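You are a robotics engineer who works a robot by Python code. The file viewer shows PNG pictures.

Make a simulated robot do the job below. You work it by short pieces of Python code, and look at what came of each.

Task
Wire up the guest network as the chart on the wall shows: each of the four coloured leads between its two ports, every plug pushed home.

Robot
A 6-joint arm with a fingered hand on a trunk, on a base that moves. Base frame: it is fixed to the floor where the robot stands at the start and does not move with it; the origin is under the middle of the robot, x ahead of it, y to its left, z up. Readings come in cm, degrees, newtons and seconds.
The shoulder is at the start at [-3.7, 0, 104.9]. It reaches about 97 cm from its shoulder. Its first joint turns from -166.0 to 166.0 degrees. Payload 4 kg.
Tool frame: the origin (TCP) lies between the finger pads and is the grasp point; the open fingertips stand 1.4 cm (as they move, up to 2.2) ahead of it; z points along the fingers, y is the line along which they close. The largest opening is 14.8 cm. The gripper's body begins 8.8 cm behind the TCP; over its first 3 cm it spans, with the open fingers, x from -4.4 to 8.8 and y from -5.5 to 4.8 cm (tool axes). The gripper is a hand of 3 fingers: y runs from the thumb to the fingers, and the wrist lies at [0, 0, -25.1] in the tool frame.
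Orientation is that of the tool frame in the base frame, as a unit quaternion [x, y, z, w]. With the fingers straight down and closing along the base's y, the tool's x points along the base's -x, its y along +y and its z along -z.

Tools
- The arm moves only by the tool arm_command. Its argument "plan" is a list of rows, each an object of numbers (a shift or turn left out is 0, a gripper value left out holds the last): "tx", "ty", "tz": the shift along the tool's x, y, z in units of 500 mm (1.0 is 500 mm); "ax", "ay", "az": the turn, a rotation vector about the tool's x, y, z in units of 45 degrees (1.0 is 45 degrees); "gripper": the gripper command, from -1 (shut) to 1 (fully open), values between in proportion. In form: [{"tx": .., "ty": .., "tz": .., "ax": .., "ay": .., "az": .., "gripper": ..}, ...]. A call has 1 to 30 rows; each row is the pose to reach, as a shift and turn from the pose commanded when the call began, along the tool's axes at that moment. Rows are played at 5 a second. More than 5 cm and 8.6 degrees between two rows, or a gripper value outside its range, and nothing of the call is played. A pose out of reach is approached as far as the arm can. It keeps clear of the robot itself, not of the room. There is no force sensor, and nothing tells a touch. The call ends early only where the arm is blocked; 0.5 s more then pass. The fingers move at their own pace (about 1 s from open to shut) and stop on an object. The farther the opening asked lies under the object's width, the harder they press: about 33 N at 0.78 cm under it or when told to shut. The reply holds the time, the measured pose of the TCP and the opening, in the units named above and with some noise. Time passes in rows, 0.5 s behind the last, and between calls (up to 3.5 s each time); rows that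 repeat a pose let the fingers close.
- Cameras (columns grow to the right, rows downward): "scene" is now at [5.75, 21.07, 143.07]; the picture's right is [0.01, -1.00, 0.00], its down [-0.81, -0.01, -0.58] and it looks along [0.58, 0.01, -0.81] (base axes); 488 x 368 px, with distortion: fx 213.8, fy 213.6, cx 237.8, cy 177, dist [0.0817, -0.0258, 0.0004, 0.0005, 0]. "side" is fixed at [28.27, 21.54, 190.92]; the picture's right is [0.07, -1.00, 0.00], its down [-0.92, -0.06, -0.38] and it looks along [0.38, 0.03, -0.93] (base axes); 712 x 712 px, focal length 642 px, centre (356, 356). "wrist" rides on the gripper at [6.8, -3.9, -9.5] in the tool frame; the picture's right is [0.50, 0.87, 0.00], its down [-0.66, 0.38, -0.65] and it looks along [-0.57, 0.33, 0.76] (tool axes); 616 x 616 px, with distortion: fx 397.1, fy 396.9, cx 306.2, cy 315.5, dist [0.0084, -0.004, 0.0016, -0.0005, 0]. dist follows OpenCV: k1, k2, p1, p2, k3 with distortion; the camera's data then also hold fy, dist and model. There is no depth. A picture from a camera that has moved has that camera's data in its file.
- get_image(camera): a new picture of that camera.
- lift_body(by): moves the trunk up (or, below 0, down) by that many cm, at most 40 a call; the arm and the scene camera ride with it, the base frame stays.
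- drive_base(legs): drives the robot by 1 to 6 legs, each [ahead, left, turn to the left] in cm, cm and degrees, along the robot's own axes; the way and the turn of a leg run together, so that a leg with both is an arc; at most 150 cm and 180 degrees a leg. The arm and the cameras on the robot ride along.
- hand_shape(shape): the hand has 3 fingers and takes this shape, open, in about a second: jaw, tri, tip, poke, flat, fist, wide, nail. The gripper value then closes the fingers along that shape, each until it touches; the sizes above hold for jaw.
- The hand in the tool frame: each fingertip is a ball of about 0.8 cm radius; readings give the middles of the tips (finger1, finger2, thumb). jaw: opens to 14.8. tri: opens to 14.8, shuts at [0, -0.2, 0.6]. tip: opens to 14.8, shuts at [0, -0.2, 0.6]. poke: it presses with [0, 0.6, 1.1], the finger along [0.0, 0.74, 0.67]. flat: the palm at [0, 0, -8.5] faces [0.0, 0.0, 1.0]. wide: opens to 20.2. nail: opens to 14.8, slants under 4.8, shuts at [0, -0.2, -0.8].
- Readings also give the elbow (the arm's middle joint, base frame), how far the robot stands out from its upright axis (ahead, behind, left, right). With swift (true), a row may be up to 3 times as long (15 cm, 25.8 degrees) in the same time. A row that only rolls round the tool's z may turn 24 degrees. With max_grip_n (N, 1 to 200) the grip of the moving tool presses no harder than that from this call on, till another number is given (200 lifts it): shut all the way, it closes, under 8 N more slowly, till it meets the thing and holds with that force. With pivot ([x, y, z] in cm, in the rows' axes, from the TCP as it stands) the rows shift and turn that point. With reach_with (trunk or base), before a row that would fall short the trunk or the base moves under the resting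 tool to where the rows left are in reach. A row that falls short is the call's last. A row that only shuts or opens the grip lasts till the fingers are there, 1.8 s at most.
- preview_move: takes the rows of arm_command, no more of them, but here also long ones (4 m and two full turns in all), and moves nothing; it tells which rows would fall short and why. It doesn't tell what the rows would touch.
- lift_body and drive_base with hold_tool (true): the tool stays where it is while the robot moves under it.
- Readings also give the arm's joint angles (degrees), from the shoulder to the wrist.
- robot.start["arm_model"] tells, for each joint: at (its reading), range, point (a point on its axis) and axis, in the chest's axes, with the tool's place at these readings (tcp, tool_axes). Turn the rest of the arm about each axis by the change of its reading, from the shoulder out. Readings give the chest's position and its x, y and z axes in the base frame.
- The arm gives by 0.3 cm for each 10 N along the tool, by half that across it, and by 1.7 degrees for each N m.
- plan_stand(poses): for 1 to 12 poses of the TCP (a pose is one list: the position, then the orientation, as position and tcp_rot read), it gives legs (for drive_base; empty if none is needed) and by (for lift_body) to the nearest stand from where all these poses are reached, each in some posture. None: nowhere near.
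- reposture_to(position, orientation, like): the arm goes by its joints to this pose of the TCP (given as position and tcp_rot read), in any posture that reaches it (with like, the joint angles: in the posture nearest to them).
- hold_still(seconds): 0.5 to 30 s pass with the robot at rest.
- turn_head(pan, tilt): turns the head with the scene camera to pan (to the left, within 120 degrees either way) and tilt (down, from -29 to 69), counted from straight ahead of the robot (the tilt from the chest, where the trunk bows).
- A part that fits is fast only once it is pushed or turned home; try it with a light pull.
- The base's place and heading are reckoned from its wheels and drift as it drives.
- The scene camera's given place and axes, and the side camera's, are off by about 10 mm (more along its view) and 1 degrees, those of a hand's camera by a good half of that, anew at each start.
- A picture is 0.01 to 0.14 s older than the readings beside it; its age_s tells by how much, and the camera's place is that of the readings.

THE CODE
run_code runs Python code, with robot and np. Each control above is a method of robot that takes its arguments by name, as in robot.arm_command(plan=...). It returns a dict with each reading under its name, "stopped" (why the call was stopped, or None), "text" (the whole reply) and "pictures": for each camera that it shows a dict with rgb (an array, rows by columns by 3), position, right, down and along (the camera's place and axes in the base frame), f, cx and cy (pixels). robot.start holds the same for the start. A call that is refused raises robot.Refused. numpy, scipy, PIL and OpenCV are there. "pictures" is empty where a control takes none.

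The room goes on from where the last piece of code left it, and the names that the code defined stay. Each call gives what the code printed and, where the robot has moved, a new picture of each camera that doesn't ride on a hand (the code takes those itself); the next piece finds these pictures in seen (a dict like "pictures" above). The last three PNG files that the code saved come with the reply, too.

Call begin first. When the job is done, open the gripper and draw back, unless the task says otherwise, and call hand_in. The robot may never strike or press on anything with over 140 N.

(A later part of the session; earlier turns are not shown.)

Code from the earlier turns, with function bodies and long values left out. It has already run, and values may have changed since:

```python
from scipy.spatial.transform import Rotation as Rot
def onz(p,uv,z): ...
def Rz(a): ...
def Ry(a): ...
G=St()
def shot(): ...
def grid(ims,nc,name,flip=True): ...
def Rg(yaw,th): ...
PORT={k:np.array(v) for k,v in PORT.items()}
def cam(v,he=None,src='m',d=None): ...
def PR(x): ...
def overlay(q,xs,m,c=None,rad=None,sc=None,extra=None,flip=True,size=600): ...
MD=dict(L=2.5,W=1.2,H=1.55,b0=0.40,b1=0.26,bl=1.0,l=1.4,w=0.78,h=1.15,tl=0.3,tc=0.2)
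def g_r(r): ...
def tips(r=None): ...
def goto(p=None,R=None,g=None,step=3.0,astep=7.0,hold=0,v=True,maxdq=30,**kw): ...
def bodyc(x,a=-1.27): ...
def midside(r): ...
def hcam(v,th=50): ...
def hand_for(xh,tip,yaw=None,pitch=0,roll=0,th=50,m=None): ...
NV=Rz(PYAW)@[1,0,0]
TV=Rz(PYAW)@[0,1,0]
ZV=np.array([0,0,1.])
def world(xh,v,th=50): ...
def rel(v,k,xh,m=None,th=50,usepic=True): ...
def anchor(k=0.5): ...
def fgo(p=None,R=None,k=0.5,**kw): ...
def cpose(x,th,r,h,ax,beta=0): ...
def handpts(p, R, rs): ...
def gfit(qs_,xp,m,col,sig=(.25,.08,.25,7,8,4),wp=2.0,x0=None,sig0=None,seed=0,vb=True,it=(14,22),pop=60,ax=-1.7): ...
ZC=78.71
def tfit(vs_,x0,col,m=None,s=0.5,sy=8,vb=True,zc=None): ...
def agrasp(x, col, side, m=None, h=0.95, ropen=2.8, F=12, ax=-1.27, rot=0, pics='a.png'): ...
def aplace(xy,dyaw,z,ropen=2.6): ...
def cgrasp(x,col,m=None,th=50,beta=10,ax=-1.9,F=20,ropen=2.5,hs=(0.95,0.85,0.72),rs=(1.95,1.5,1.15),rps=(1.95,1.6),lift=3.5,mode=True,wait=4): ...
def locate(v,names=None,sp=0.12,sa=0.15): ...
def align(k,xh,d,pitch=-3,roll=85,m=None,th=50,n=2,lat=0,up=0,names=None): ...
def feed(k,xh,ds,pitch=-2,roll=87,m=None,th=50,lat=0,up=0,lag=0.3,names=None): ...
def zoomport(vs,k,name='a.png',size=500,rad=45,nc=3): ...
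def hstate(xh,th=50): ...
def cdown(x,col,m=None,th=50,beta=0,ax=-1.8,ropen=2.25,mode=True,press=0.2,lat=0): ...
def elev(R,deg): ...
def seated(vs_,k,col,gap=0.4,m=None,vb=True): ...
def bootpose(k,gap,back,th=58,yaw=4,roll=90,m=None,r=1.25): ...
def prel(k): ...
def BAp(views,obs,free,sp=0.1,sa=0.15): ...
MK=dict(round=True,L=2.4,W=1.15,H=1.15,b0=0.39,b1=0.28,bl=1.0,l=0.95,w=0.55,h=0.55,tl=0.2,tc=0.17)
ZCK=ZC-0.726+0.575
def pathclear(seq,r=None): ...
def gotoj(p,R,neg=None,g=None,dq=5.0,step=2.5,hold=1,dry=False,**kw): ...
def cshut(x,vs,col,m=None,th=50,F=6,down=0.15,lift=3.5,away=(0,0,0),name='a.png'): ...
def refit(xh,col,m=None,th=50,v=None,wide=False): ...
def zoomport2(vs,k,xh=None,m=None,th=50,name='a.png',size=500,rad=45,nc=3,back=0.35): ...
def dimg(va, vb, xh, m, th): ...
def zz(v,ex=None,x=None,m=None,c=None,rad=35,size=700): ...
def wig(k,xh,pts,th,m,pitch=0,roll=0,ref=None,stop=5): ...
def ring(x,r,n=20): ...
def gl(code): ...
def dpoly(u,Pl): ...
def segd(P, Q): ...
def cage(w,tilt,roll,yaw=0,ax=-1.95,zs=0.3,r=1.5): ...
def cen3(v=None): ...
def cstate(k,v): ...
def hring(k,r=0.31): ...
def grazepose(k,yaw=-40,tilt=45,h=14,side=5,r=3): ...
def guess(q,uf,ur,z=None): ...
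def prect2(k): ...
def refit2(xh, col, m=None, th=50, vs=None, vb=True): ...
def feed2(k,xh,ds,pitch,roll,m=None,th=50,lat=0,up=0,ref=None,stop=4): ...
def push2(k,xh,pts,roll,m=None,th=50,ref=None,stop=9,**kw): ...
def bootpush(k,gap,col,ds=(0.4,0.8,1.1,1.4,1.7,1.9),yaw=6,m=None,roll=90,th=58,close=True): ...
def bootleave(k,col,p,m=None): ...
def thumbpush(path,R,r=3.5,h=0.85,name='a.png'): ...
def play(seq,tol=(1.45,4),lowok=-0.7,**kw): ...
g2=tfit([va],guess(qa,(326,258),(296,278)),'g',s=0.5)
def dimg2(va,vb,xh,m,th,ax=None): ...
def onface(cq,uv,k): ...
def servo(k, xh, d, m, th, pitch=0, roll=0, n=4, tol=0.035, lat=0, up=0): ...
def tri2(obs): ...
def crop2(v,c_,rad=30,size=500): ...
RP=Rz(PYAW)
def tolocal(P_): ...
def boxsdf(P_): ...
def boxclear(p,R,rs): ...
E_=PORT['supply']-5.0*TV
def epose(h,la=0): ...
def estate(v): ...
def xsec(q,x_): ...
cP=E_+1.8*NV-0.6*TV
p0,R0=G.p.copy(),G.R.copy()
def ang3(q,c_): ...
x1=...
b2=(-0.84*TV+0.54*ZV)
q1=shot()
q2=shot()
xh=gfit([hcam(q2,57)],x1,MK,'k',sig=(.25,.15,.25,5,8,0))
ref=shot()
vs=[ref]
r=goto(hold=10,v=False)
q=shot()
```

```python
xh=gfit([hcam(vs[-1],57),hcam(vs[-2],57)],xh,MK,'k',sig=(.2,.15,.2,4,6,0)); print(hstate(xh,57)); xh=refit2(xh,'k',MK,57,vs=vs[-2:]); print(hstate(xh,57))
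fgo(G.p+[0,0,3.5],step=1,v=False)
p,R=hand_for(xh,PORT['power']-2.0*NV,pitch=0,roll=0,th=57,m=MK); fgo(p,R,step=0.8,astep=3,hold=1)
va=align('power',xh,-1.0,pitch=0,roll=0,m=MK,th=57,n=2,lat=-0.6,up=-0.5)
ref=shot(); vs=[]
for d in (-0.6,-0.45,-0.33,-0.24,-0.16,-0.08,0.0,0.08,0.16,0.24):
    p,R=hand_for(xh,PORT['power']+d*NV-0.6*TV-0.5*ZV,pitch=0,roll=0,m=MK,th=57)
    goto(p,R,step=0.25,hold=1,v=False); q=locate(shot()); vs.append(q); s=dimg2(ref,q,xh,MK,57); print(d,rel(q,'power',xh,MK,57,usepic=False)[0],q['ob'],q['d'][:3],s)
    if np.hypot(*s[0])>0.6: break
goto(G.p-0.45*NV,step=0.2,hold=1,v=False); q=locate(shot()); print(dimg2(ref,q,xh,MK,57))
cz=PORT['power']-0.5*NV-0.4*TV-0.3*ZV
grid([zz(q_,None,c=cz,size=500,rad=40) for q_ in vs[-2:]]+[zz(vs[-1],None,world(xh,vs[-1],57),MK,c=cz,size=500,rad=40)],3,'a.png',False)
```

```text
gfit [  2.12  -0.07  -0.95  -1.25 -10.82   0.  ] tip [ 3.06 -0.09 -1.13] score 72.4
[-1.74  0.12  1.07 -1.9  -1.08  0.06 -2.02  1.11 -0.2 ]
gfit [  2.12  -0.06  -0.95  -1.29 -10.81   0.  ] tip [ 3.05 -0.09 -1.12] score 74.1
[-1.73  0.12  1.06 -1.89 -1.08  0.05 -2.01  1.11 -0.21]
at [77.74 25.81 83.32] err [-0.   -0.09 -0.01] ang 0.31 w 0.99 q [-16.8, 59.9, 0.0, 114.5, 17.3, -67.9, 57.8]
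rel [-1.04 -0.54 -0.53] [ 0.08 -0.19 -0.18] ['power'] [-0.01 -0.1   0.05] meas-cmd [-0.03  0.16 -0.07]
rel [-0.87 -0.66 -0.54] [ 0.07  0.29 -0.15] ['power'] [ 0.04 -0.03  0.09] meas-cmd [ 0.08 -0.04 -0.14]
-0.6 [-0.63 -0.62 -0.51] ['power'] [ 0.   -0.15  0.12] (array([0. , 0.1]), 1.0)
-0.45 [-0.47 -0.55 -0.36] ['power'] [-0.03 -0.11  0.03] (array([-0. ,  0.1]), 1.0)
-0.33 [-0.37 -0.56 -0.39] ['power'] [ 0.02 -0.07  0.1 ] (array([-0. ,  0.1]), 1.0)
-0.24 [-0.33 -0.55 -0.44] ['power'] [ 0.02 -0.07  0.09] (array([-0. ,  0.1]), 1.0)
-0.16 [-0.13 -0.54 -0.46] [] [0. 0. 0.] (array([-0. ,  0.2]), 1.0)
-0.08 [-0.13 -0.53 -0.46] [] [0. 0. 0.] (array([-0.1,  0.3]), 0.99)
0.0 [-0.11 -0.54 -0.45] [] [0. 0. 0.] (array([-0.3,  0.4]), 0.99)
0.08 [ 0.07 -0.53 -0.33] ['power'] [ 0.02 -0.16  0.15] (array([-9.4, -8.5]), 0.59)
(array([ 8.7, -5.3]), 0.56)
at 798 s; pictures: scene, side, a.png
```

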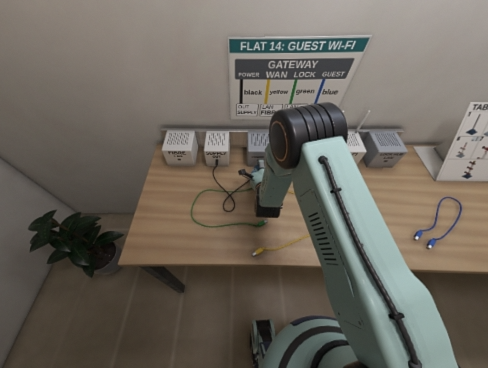

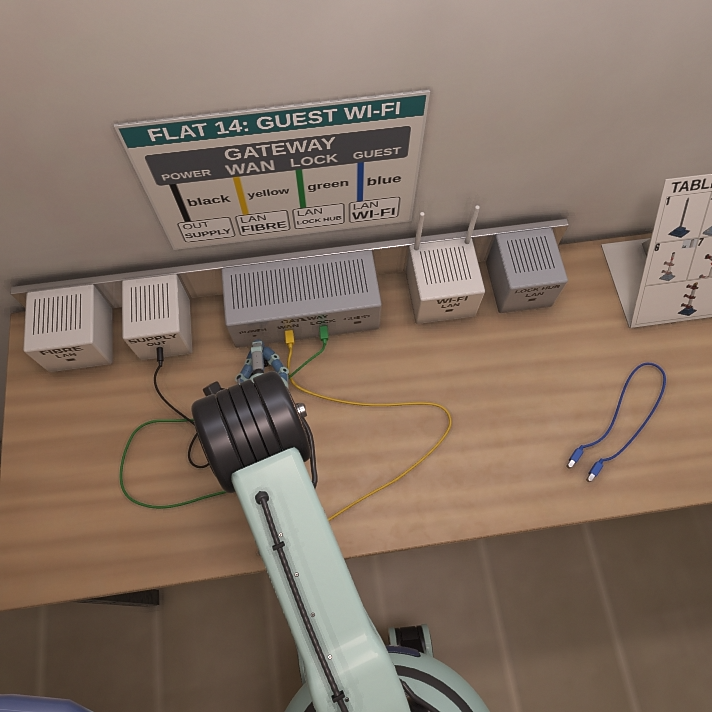

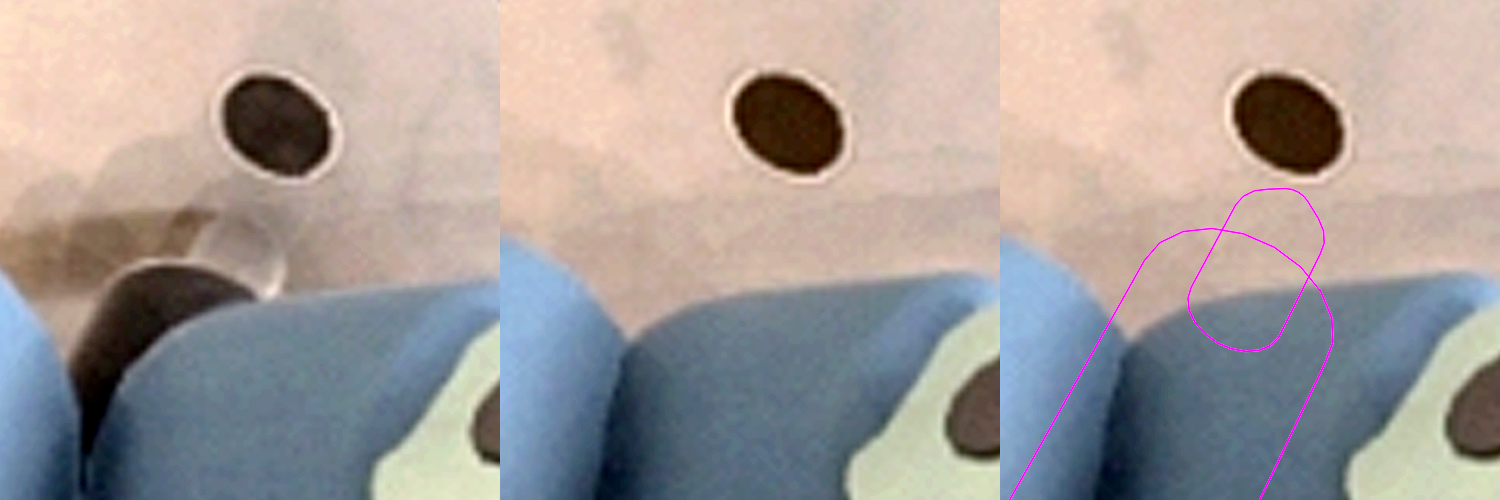

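```python
fgo(G.p+[-2,0,3],g=g_r(2),step=1,v=False); fgo((75,28,89),Rg(-15,45),g=g_r(7),step=1.5,hold=2,v=False); va=locate(shot()); grid([va],1,'a.png',False)
```

```text
at 801 s; pictures: scene, side, a.png
```

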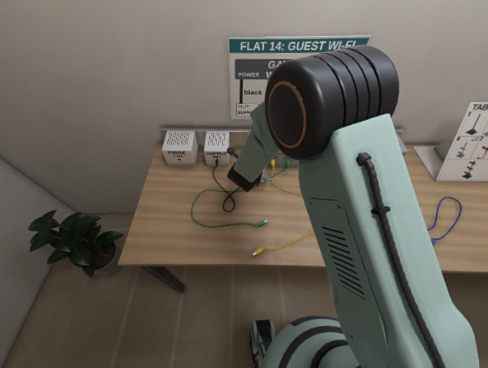

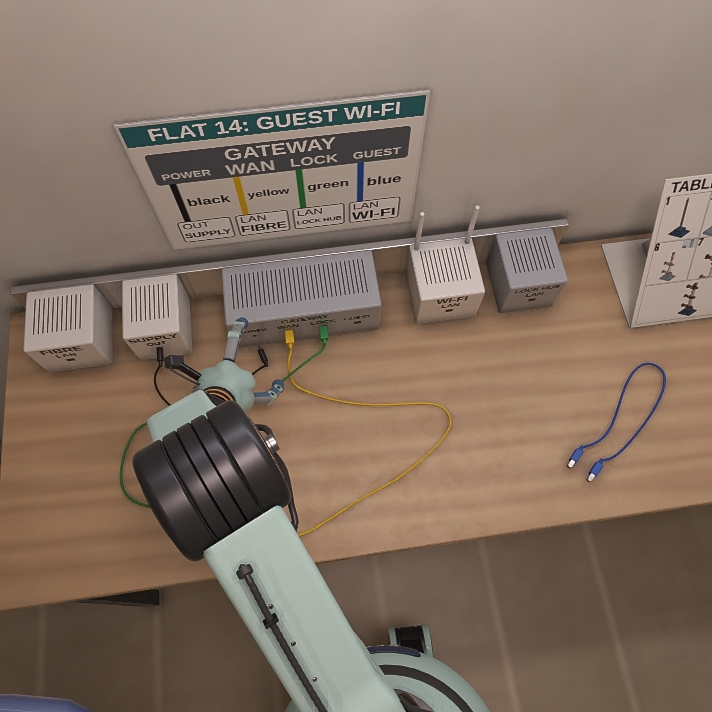

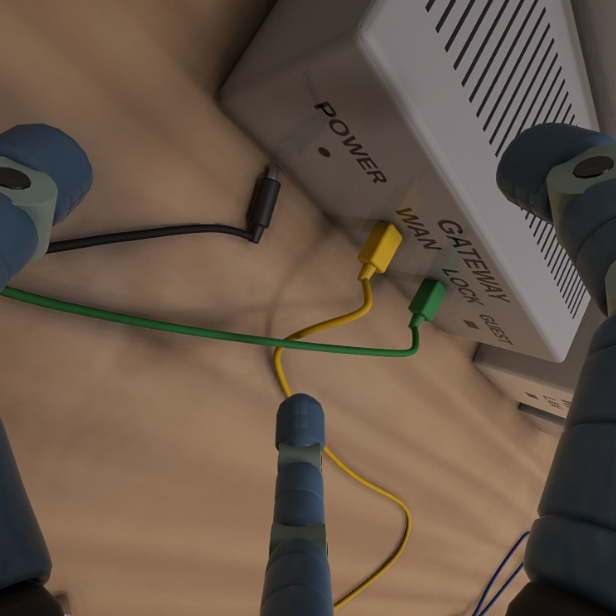

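```python
qa=cam(va); k1=tfit([va],guess(qa,(272,179),(260,224),ZCK+0.1),'k',MK,s=0.5)
kc=np.array([onz(qa,u,78.3) for u in [(255,238),(225,230),(180,231),(120,238),(50,247)]]); print((kc-k1[:3])@PR(k1))
ycord=np.array([PORT['wan'],PORT['wan']-3.6*NV,[76,19.3,81],[72.5,19,79]]); gcord=np.array([PORT['lock']-3.6*NV,[77,14.5,81.5],[74,20,80.3],[71.5,27,78.8],[70,35,78.3]])
for th_ in (50,57):
  for beta in (0,8,14):
    p,R=cpose(k1,th_,2.0,0.6,-1.85,beta); Hh=handpts(p,R,[2.0]*3); print(th_,beta,boxclear(p,R,[2.0]*3),[round(segd(Hh[4:8,:3],c_),1) for c_ in (ycord,gcord)])
grid([overlay(qa,k1,MK,size=600,rad=200,flip=False,extra=[ycord,gcord])],1,'a.png',False)
```

```text
gfit [81.8  25.37 78.56 14.61  0.    0.  ] tip [82.72 25.61 78.56] score 125.2
[[-3.32 -0.19 -0.26]
 [-3.51  1.76 -0.26]
 [-4.4   4.13 -0.26]
 [-5.65  6.74 -0.26]
 [-6.91  9.29 -0.26]]
50 0 (0.15, 0, -0.31, 8) [np.float64(0.2), np.float64(1.7)]
50 8 (0.1, 0, -0.31, 8) [np.float64(0.7), np.float64(1.5)]
50 14 (0.08, 0, -0.31, 8) [np.float64(1.1), np.float64(1.4)]
57 0 (0.44, 0, -0.32, 8) [np.float64(0.3), np.float64(1.1)]
57 8 (0.4, 0, -0.32, 8) [np.float64(0.9), np.float64(1.0)]
57 14 (0.38, 0, -0.32, 8) [np.float64(1.3), np.float64(0.9)]
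at 801 s; pictures: a.png
```

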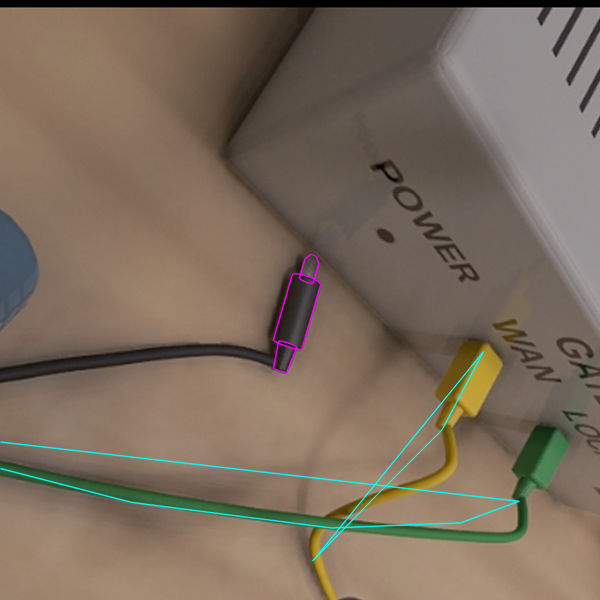

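```python
p,R=cpose(k1,57,2.0,0.95,-1.9,11); fgo(p+[-1.2,0.3,4.5],R,g=g_r(2.0),step=1.2,hold=1,v=False)
x,vs=cdown(k1,'k',MK,th=57,ax=-1.85,ropen=2.0,press=0.3,beta=11)
x=tfit([vs[-1]],x,'k',MK,s=0.3); print(((tips()-x[:3])@PR(x)).ravel())
xh=cshut(x,vs[-1:],'k',MK,th=57,away=(-1.5,1.5,0))
```

```text
gfit [81.69 25.52 78.56 14.95  0.    0.  ] tip [82.61 25.76 78.56] score 157.5
down [-0.22 -0.16  0.13] [-0.62 -0.32  2.66 -2.4  -1.76  0.24 -1.98  1.58  0.31]
gfit [81.79 25.46 78.56 14.56  0.    0.  ] tip [82.71 25.7  78.56] score 150.2
[-0.7  -0.24  2.66 -2.47 -1.69  0.24 -2.07  1.65  0.31]
shut 0.9 [ 0.01  0.05 -0.06] [-1.58 -0.08  1.41 -1.96 -1.22  0.62 -1.8   1.09  0.22]
gfit [ 2.09  0.33 -1.02  7.85 -4.25  0.  ] tip [ 3.03  0.46 -1.09] score 109.7
0.59 [-1.49 -0.21  1.33 -1.88 -1.13  0.17 -1.72  1.22 -0.03]
at 809 s; pictures: scene, side, a.png
```

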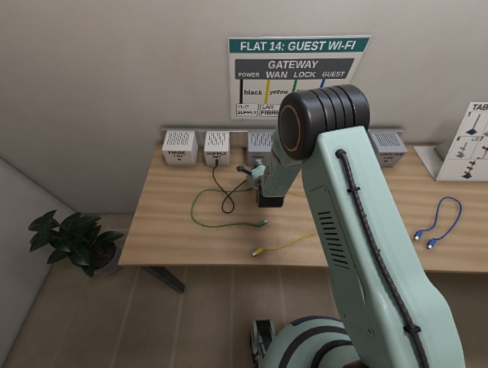

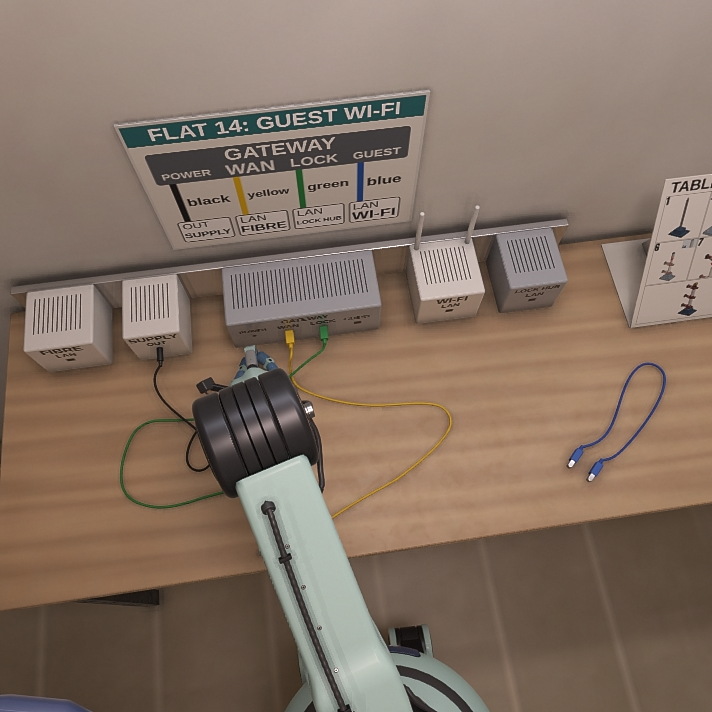

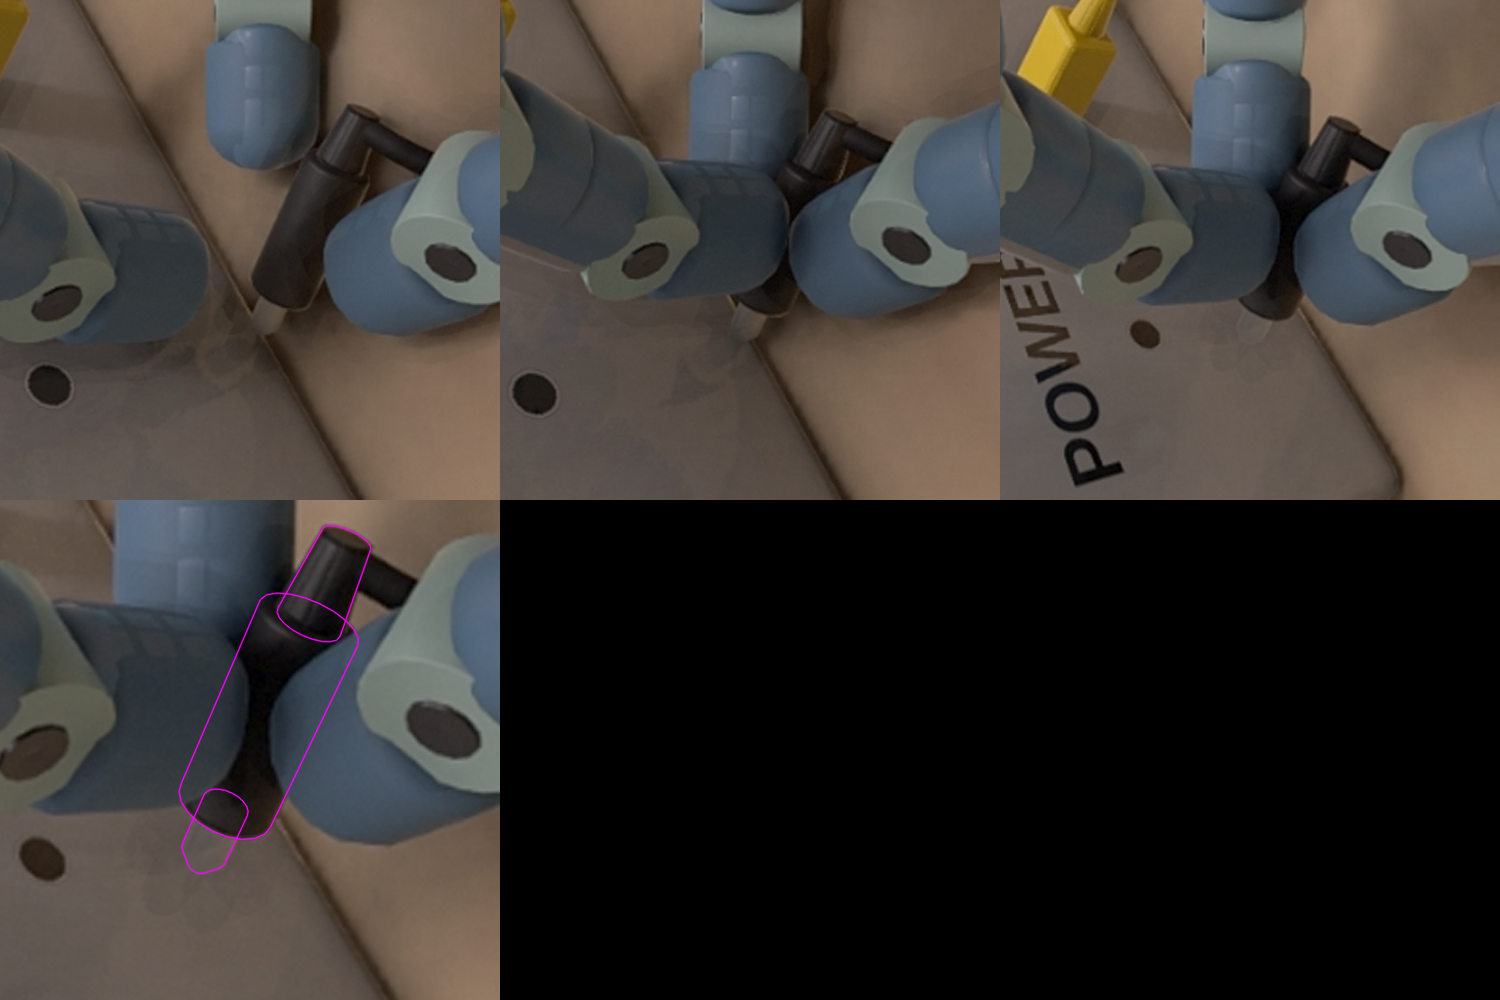

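```python
fgo((70,30,83.5),Rg(-25,57),step=1.0,astep=4,v=False)
fgo((60.5,28.5,83.5),Rg(-70,57),step=1.0,astep=4,hold=2); v=shot()
g2=tfit([v],g2,'g',s=0.6); xh=gfit([hcam(v,57)],xh,MK,'k',sig=(.2,.15,.2,4,6,0)); print(hstate(xh,57))
grid([v['rgb'],overlay(cam(v),g2,MD,size=616,rad=100,flip=False)],2,'a.png',False)
```

```text
at [60.53 28.63 83.56] err [0.03 0.13 0.06] ang 0.27 w 0.58 q [-42.2, 59.4, 0.0, 97.3, 119.4, -68.8, 42.3]
gfit [ 57.01  25.16  78.71 -54.36   0.     0.  ] tip [57.8  24.06 78.71] score 52.6
gfit [ 2.15  0.28 -1.11  8.05 -3.27  0.  ] tip [ 3.09  0.41 -1.17] score 198.0
[-1.52 -0.14  1.44 -1.93 -1.06  0.28 -1.77  1.29  0.09]
at 815 s; pictures: scene, side, a.png
```

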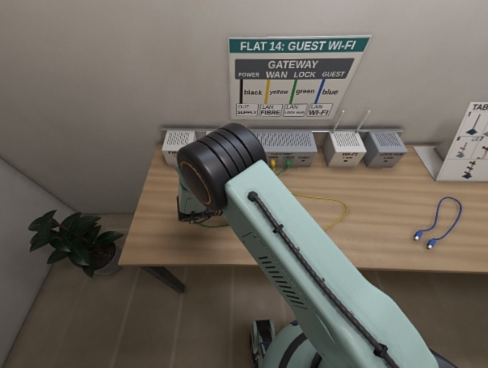

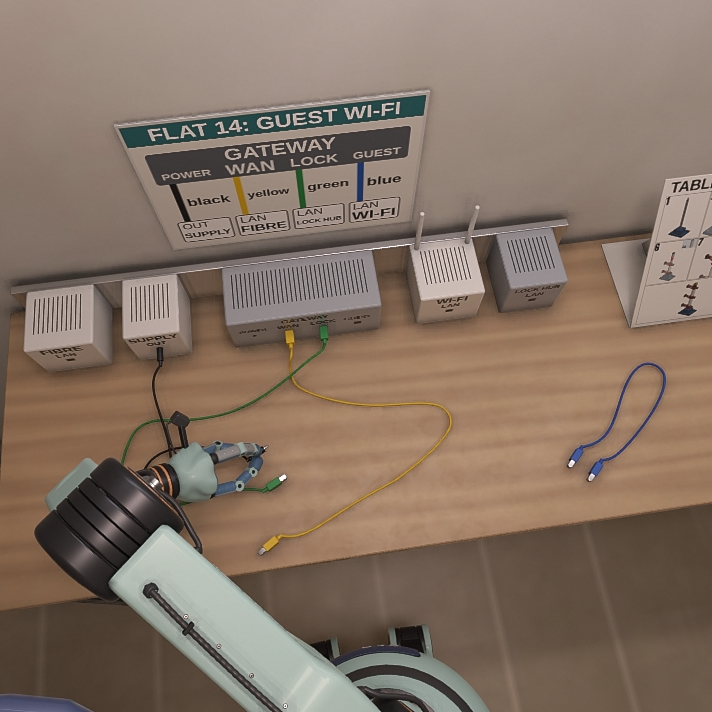

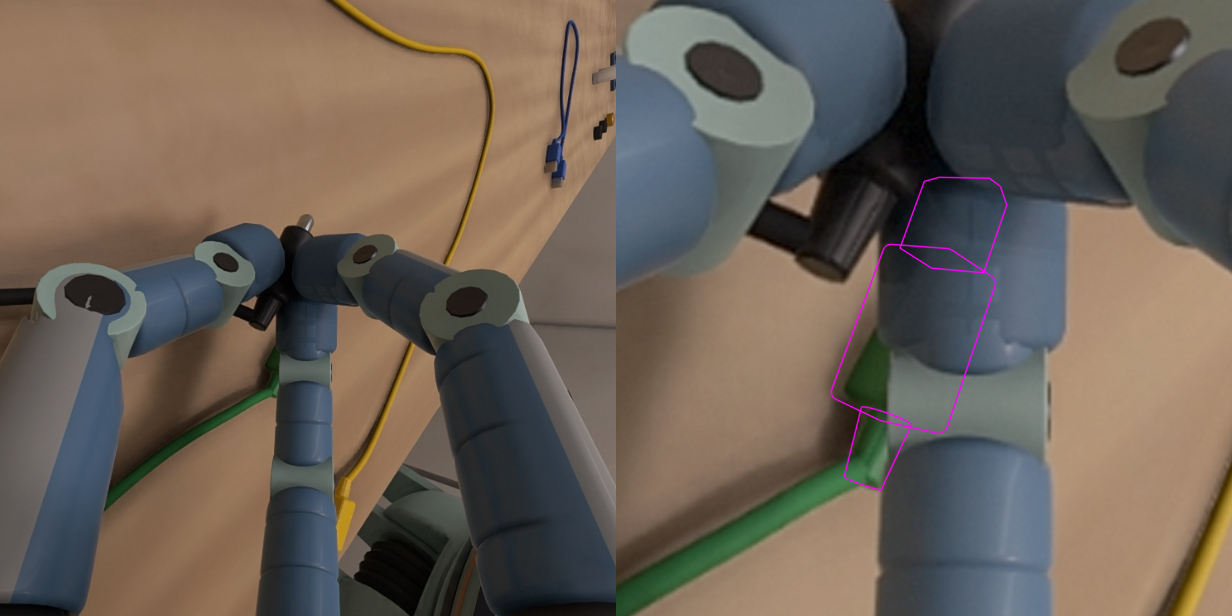

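```python
g2=np.r_[56.44,24.83,ZC,-63.75,0,0]
fgo((54.2,31,83.2),step=1.0,hold=2,v=False); v=shot(); g2a=tfit([v],g2,'g',s=0.4)
fgo((54.6,29.6,82.2),step=0.6,hold=2,v=False); v2=shot(); g2b=tfit([v2],g2,'g',s=0.4)
grid([overlay(cam(v),g2a,MD,size=616,rad=120,flip=False),overlay(cam(v2),g2b,MD,size=616,rad=120,flip=False)],2,'a.png',False)
```

```text
gfit [ 56.47  24.74  78.71 -65.53   0.     0.  ] tip [57.03 23.52 78.71] score 238.7
gfit [ 56.38  24.71  78.71 -64.83   0.     0.  ] tip [56.95 23.49 78.71] score 211.0
at 818 s; pictures: scene, side, a.png
```

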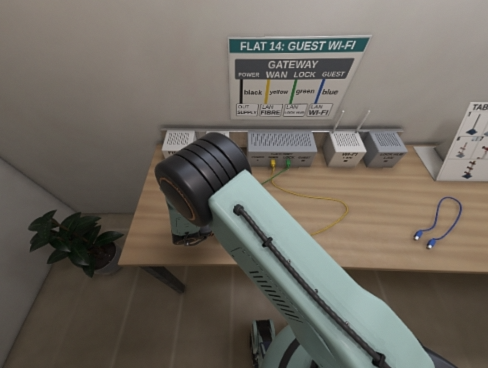

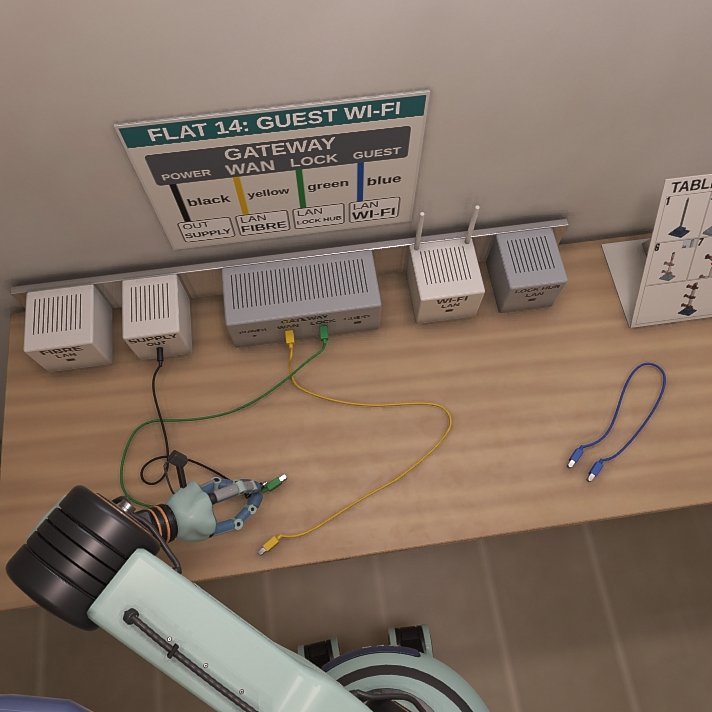

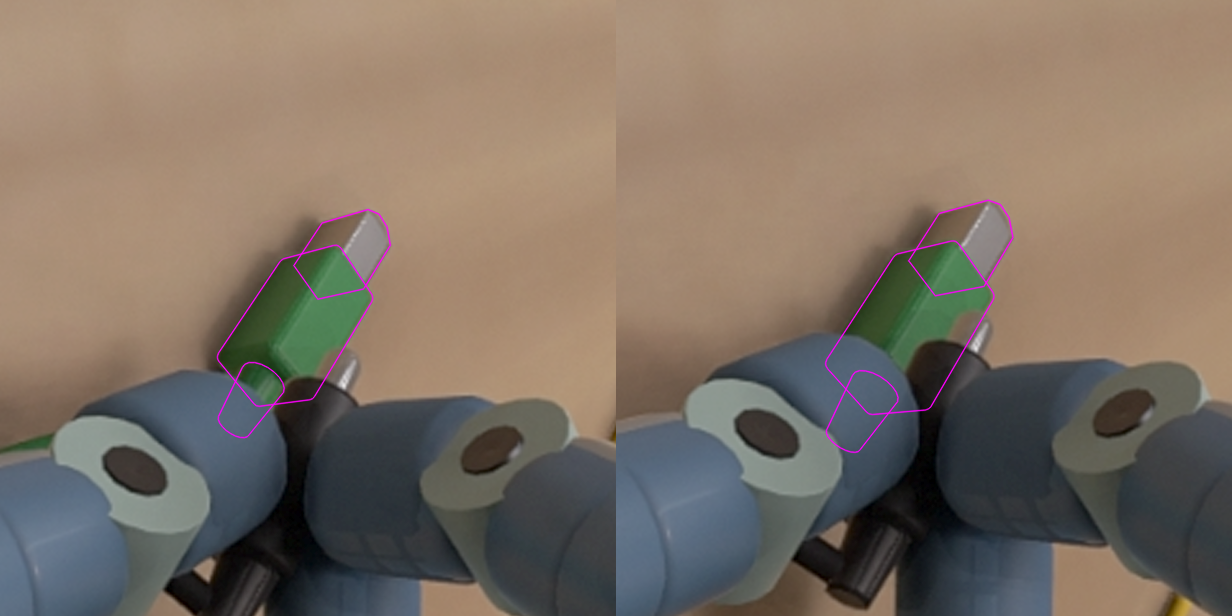

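```python
g2=(g2a+g2b)/2
tipT=g2[:3]+PR(g2)@[0.0,0,0]; tipT[2]=80.01
p,R=hand_for(xh,tipT,yaw=g2[3],pitch=-1,roll=0,th=57,m=MK)
goto(p+[0,0,1.0],R,step=0.5,astep=3,hold=2,v=False); v=shot(); print('meas-cmd',v['pt']-G.p); anchor(0.6)
goto(p+[0,0,0.45],R,step=0.25,hold=2,v=False); ref=shot(); print('meas-cmd',ref['pt']-G.p); vs=[ref]
for dz in (0.3,0.15,0.05,-0.05,-0.15):
    goto(p+[0,0,dz],R,step=0.2,hold=1,v=False); q=shot(); vs.append(q); s=dimg2(ref,q,xh,MK,57); w=world(xh,q,57); print(dz,(w[:3]-g2[:3])@PR(g2),w[3:5],s,G.last['grip_width'])
    if np.hypot(*s[0])>0.9: break
gq=tfit([q],g2,'g',s=0.3)
grid([overlay(cam(q),w,None,size=616,rad=110,flip=False),overlay(cam(q),g2,MD,c=w[:3]+PR(w)@[-0.8,0,0],size=616,rad=110,flip=False)],2,'a.png',False)
```

```text
meas-cmd [ 0.24  0.04 -0.02]
meas-cmd [ 0.16  0.06 -0.03]
0.3 [-0.89  0.06  1.66] [-65.02  -1.07] (array([0. , 0.1]), 0.99) 0.58
0.15 [-0.67  0.01  1.53] [-65.07  -1.01] (array([0.1, 0.1]), 0.98) 0.58
0.05 [-0.98  0.02  1.49] [-65.03  -0.89] (array([ 0.6, -0.3]), 0.96) 0.58
-0.05 [-0.91  0.09  1.38] [-65.08  -0.86] (array([2.2, 1. ]), 0.96) 0.52
gfit [ 56.39  24.64  78.71 -64.72   0.     0.  ] tip [56.96 23.42 78.71] score 143.0
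at 823 s; pictures: scene, side, a.png
```

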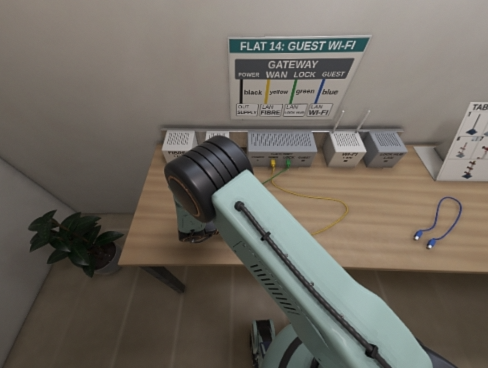

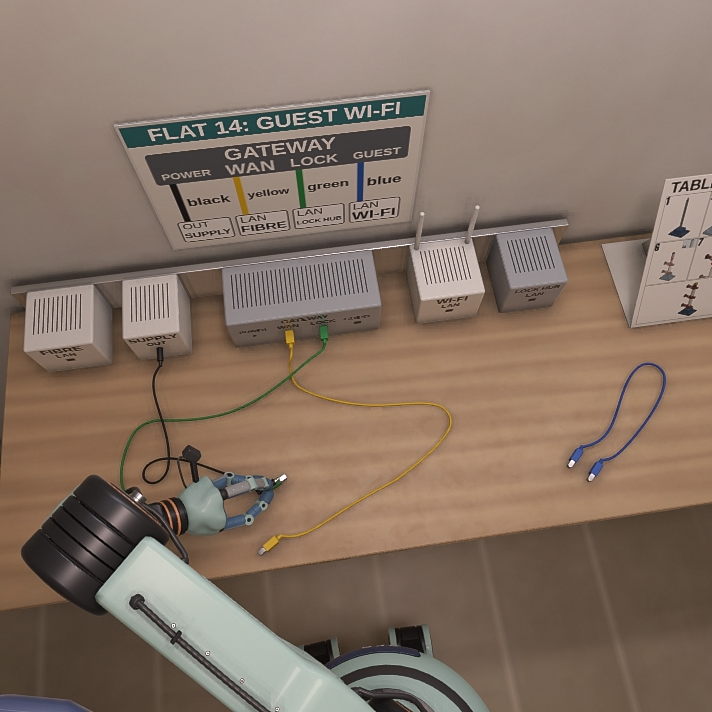

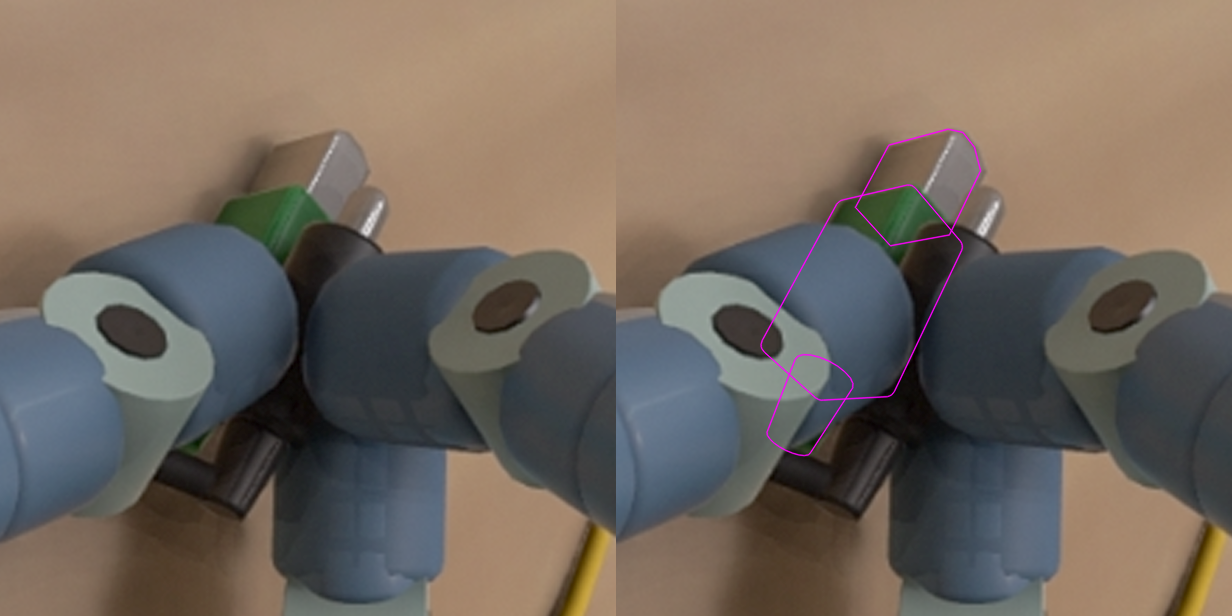

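```python
goto(G.p+[0,0,0.03],g=g_r(1.68),hold=3,max_grip_n=10,v=False); q=shot(); print(G.last['grip_width'],G.last['fingertips'])
def pedfit(q,gq,kq):
    gq=gfit([cam(q)],gq,MD,'g',sig=(.15,.15,0,2,0,0),it=(5,8),pop=32,vb=False)
    k0_=kq.copy(); k0_[2]=80.01; k0_[4]=0
    kq=gfit([cam(q)],k0_,MK,'k',sig=(.3,.3,.03,6,3,0),it=(8,10),ax=-1.0,vb=False)
    print('barrel in RJ frame',(kq[:3]-gq[:3])@PR(gq),kq[3]-gq[3],kq[4]); print('tips in barrel frame',((tips()-kq[:3])@PR(kq)).ravel())
    return gq,kq
gq,kq=pedfit(q,gq,w)
grid([overlay(cam(q),kq,None,size=616,rad=110,flip=False),overlay(cam(q),kq,MK,size=616,rad=110,flip=False)],2,'a.png',False)
```

```text
1.69 [[1.41, 0.74, 0.64], [-1.49, 0.93, 0.59], [-0.02, -1.69, 0.56]]
barrel in RJ frame [-0.83 -0.43  1.33] -8.536539972888775 0.781921260038525
tips in barrel frame [-1.15  0.16  2.09 -2.4  -1.49  0.05 -2.55  1.51  0.05]
at 824 s; pictures: scene, side, a.png
```

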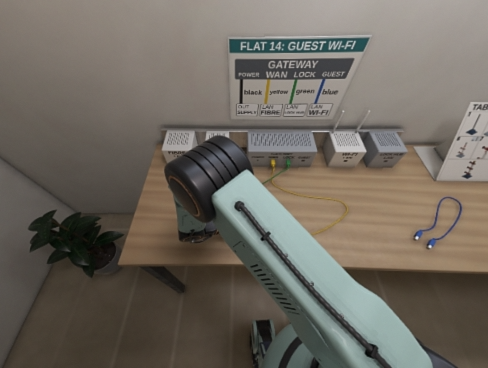

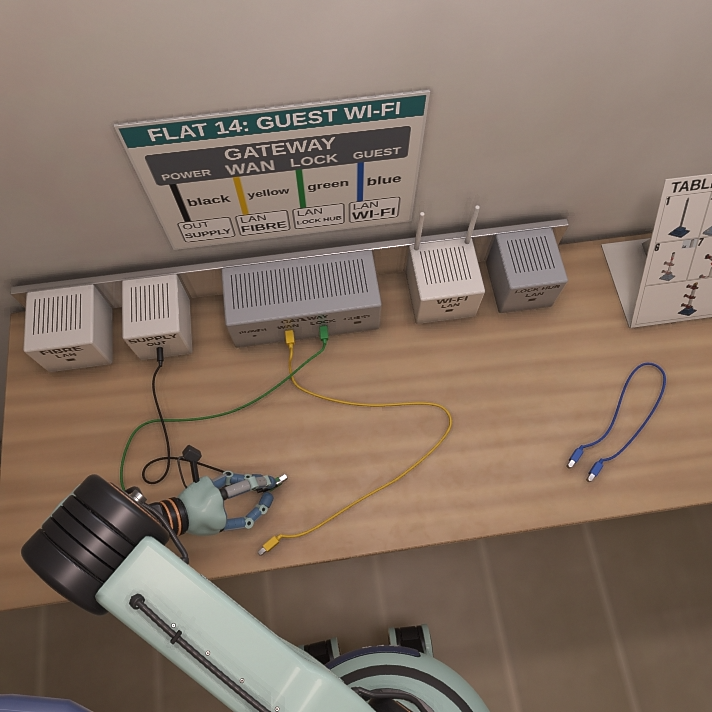

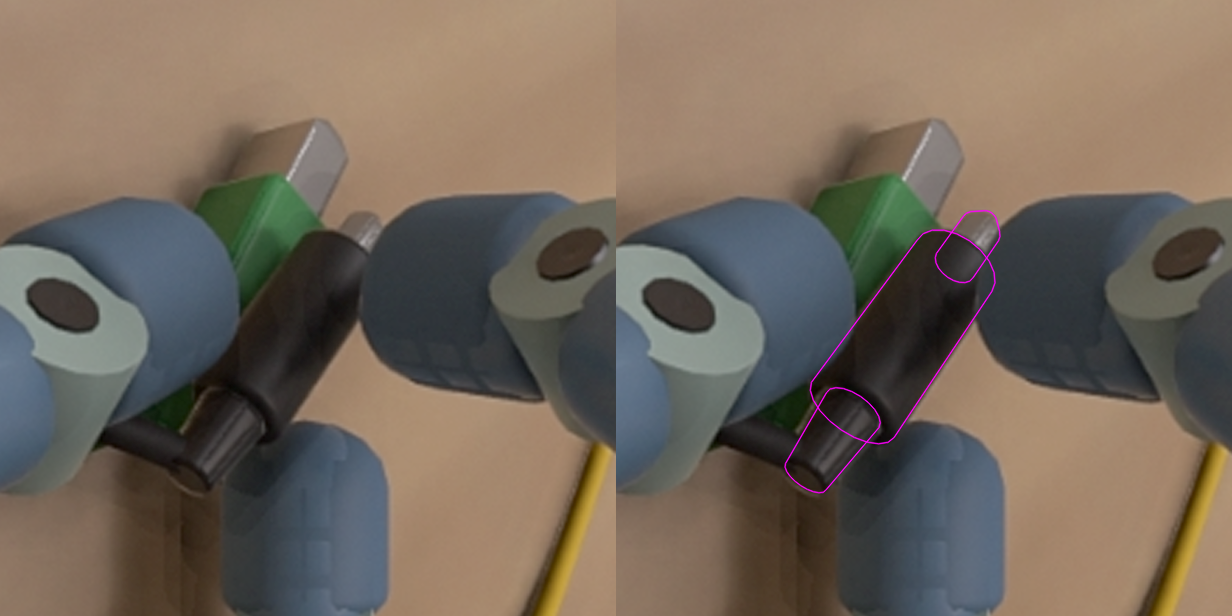

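```python
M0=G.p+G.R@midside(1.68); R0=G.R.copy(); Q=Rz(kq[3])@Ry(-8)@Rz(-kq[3]); R1=Q@R0; print('tilt',np.degrees(np.arccos(-R1[2,2])))
M1=M0+PR(kq)@[0.15,0,0]-[0,0,0.66]; p1=M1-R1@midside(1.68); print(boxclear(p1,R1,[1.68]*3))
goto(p1,R1,step=0.15,astep=2,hold=2,v=False); q=shot(); gq,kq=pedfit(q,gq,kq)
grid([overlay(cam(q),kq,None,size=616,rad=110,flip=False),overlay(cam(q),kq,MK,size=616,rad=110,flip=False)],2,'a.png',False)
```

```text
tilt 67.2393923248952
(21.42, 48, 0.15, 5)
barrel in RJ frame [-0.84 -0.53  1.47] -8.400518900583862 9.35452308735507
tips in barrel frame [-0.95  0.15  1.7  -2.23 -1.49 -0.33 -2.37  1.51 -0.32]
at 826 s; pictures: scene, side, a.png
```

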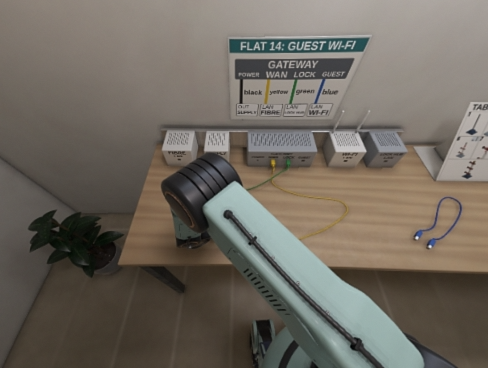

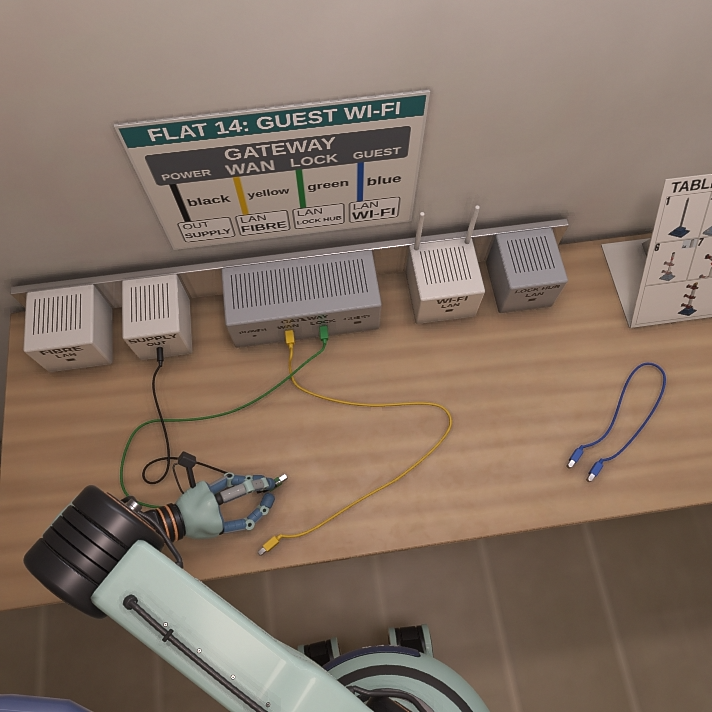

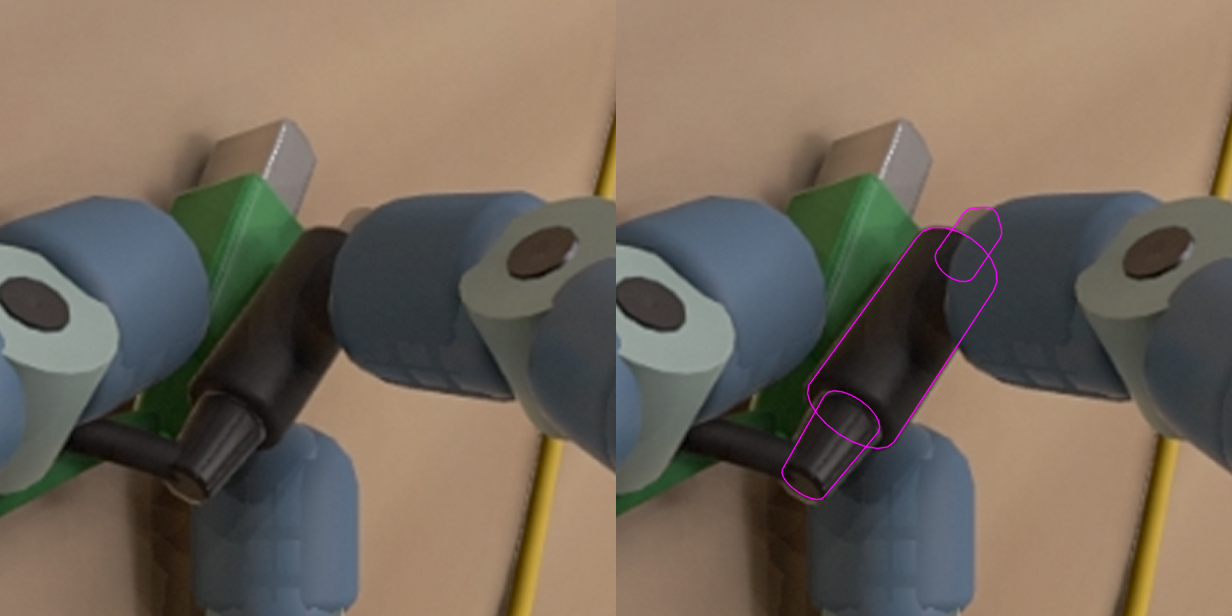

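```python
M0=G.p+G.R@midside(1.68); Q=Rz(kq[3])@Ry(4)@Rz(-kq[3]); R1=Q@G.R
M1=M0+Rz(kq[3])@[0.1,0,0]-[0,0,0.3]; p1=M1-R1@midside(1.68); print(boxclear(p1,R1,[1.68]*3))
goto(p1,R1,step=0.1,astep=2,hold=2,v=False); q=shot()
def pedfit(q,gq,kq):
    gq=gfit([cam(q)],gq,MD,'g',sig=(.15,.15,0,2,0,0),it=(5,8),pop=32,vb=False)
    k0_=kq.copy(); c_=bodyc(kq,-1.65); k0_[2]+=80.02-c_[2]
    kq=gfit([cam(q)],k0_,MK,'k',sig=(.3,.3,.03,6,6,0),it=(8,10),ax=-1.65,vb=False)
    print('barrel in RJ frame',(kq[:3]-gq[:3])@PR(gq),kq[3]-gq[3],kq[4]); print('tips in barrel frame',((tips()-kq[:3])@PR(kq)).ravel())
    return gq,kq
gq,kq=pedfit(q,gq,kq); print(q['pt']-G.p,G.last['fingertips'])
grid([overlay(cam(q),kq,None,size=616,rad=110,flip=False),overlay(cam(q),kq,MK,size=616,rad=110,flip=False)],2,'a.png',False)
```

```text
(21.26, 48, -0.03, 5)
barrel in RJ frame [-0.95 -0.63  1.49] -17.939617865298217 5.92265505797417
tips in barrel frame [-0.93  0.1   1.38 -2.09 -1.55 -0.81 -2.61  1.41 -0.76]
[ 0.06 -0.12  0.08] [[1.49, 0.93, 0.62], [-1.49, 0.93, 0.59], [-0.02, -1.69, 0.56]]
at 827 s; pictures: scene, side, a.png
```

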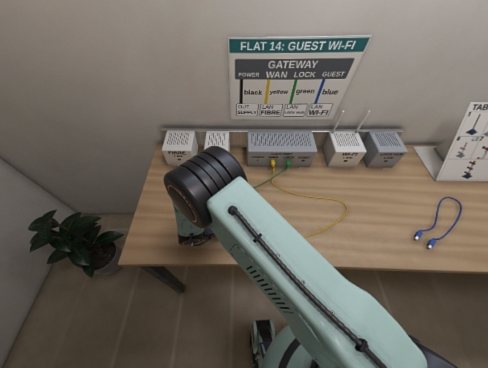

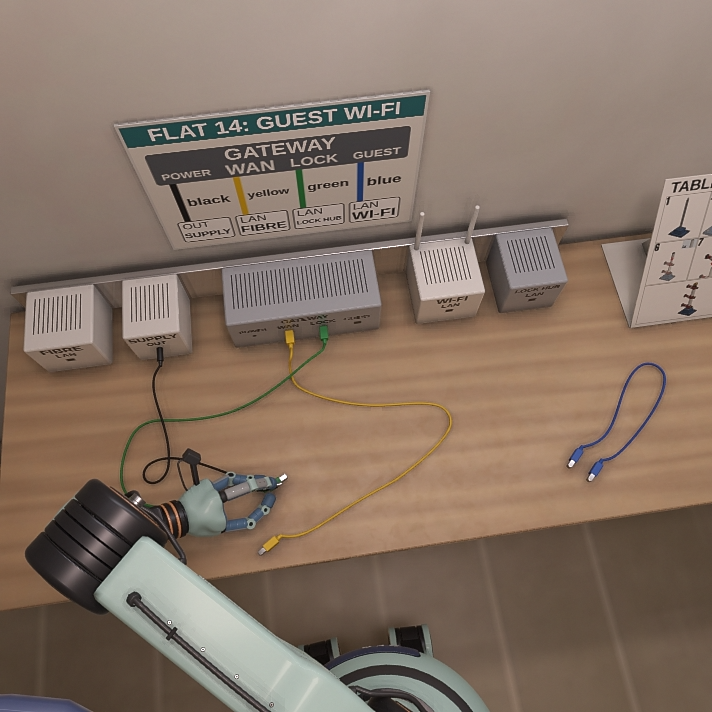

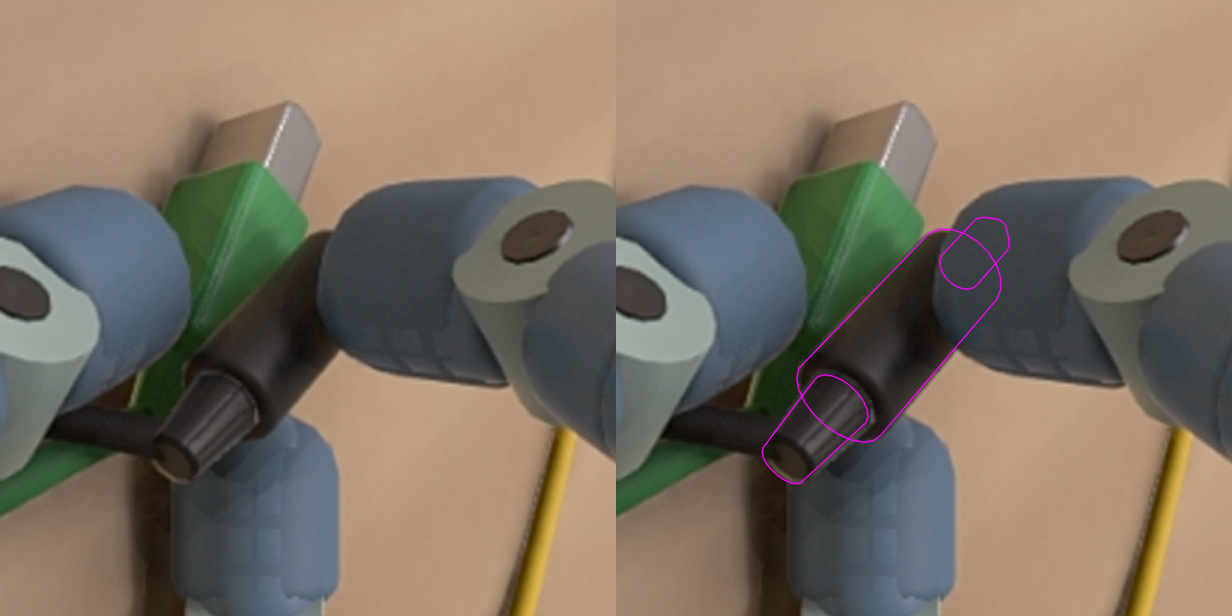

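```python
c_=bodyc(kq,-2.1); Q=Rz(-7); p1=c_+Q@(G.p-c_)+Rz(kq[3])@[0.22,0,0]+[0,0,0.14]
goto(p1,Q@G.R,step=0.1,astep=2,hold=2,v=False); q=shot(); gq,kq=pedfit(q,gq,kq)
grid([overlay(cam(q),kq,None,size=616,rad=110,flip=False),overlay(cam(q),kq,MK,size=616,rad=110,flip=False)],2,'a.png',False)
```

```text
barrel in RJ frame [-0.92 -0.72  1.42] -18.606847841962548 3.3589533198823016
tips in barrel frame [-0.73 -0.1   1.2  -2.03 -1.61 -0.94 -2.24  1.39 -0.93]
at 828 s; pictures: scene, side, a.png
```

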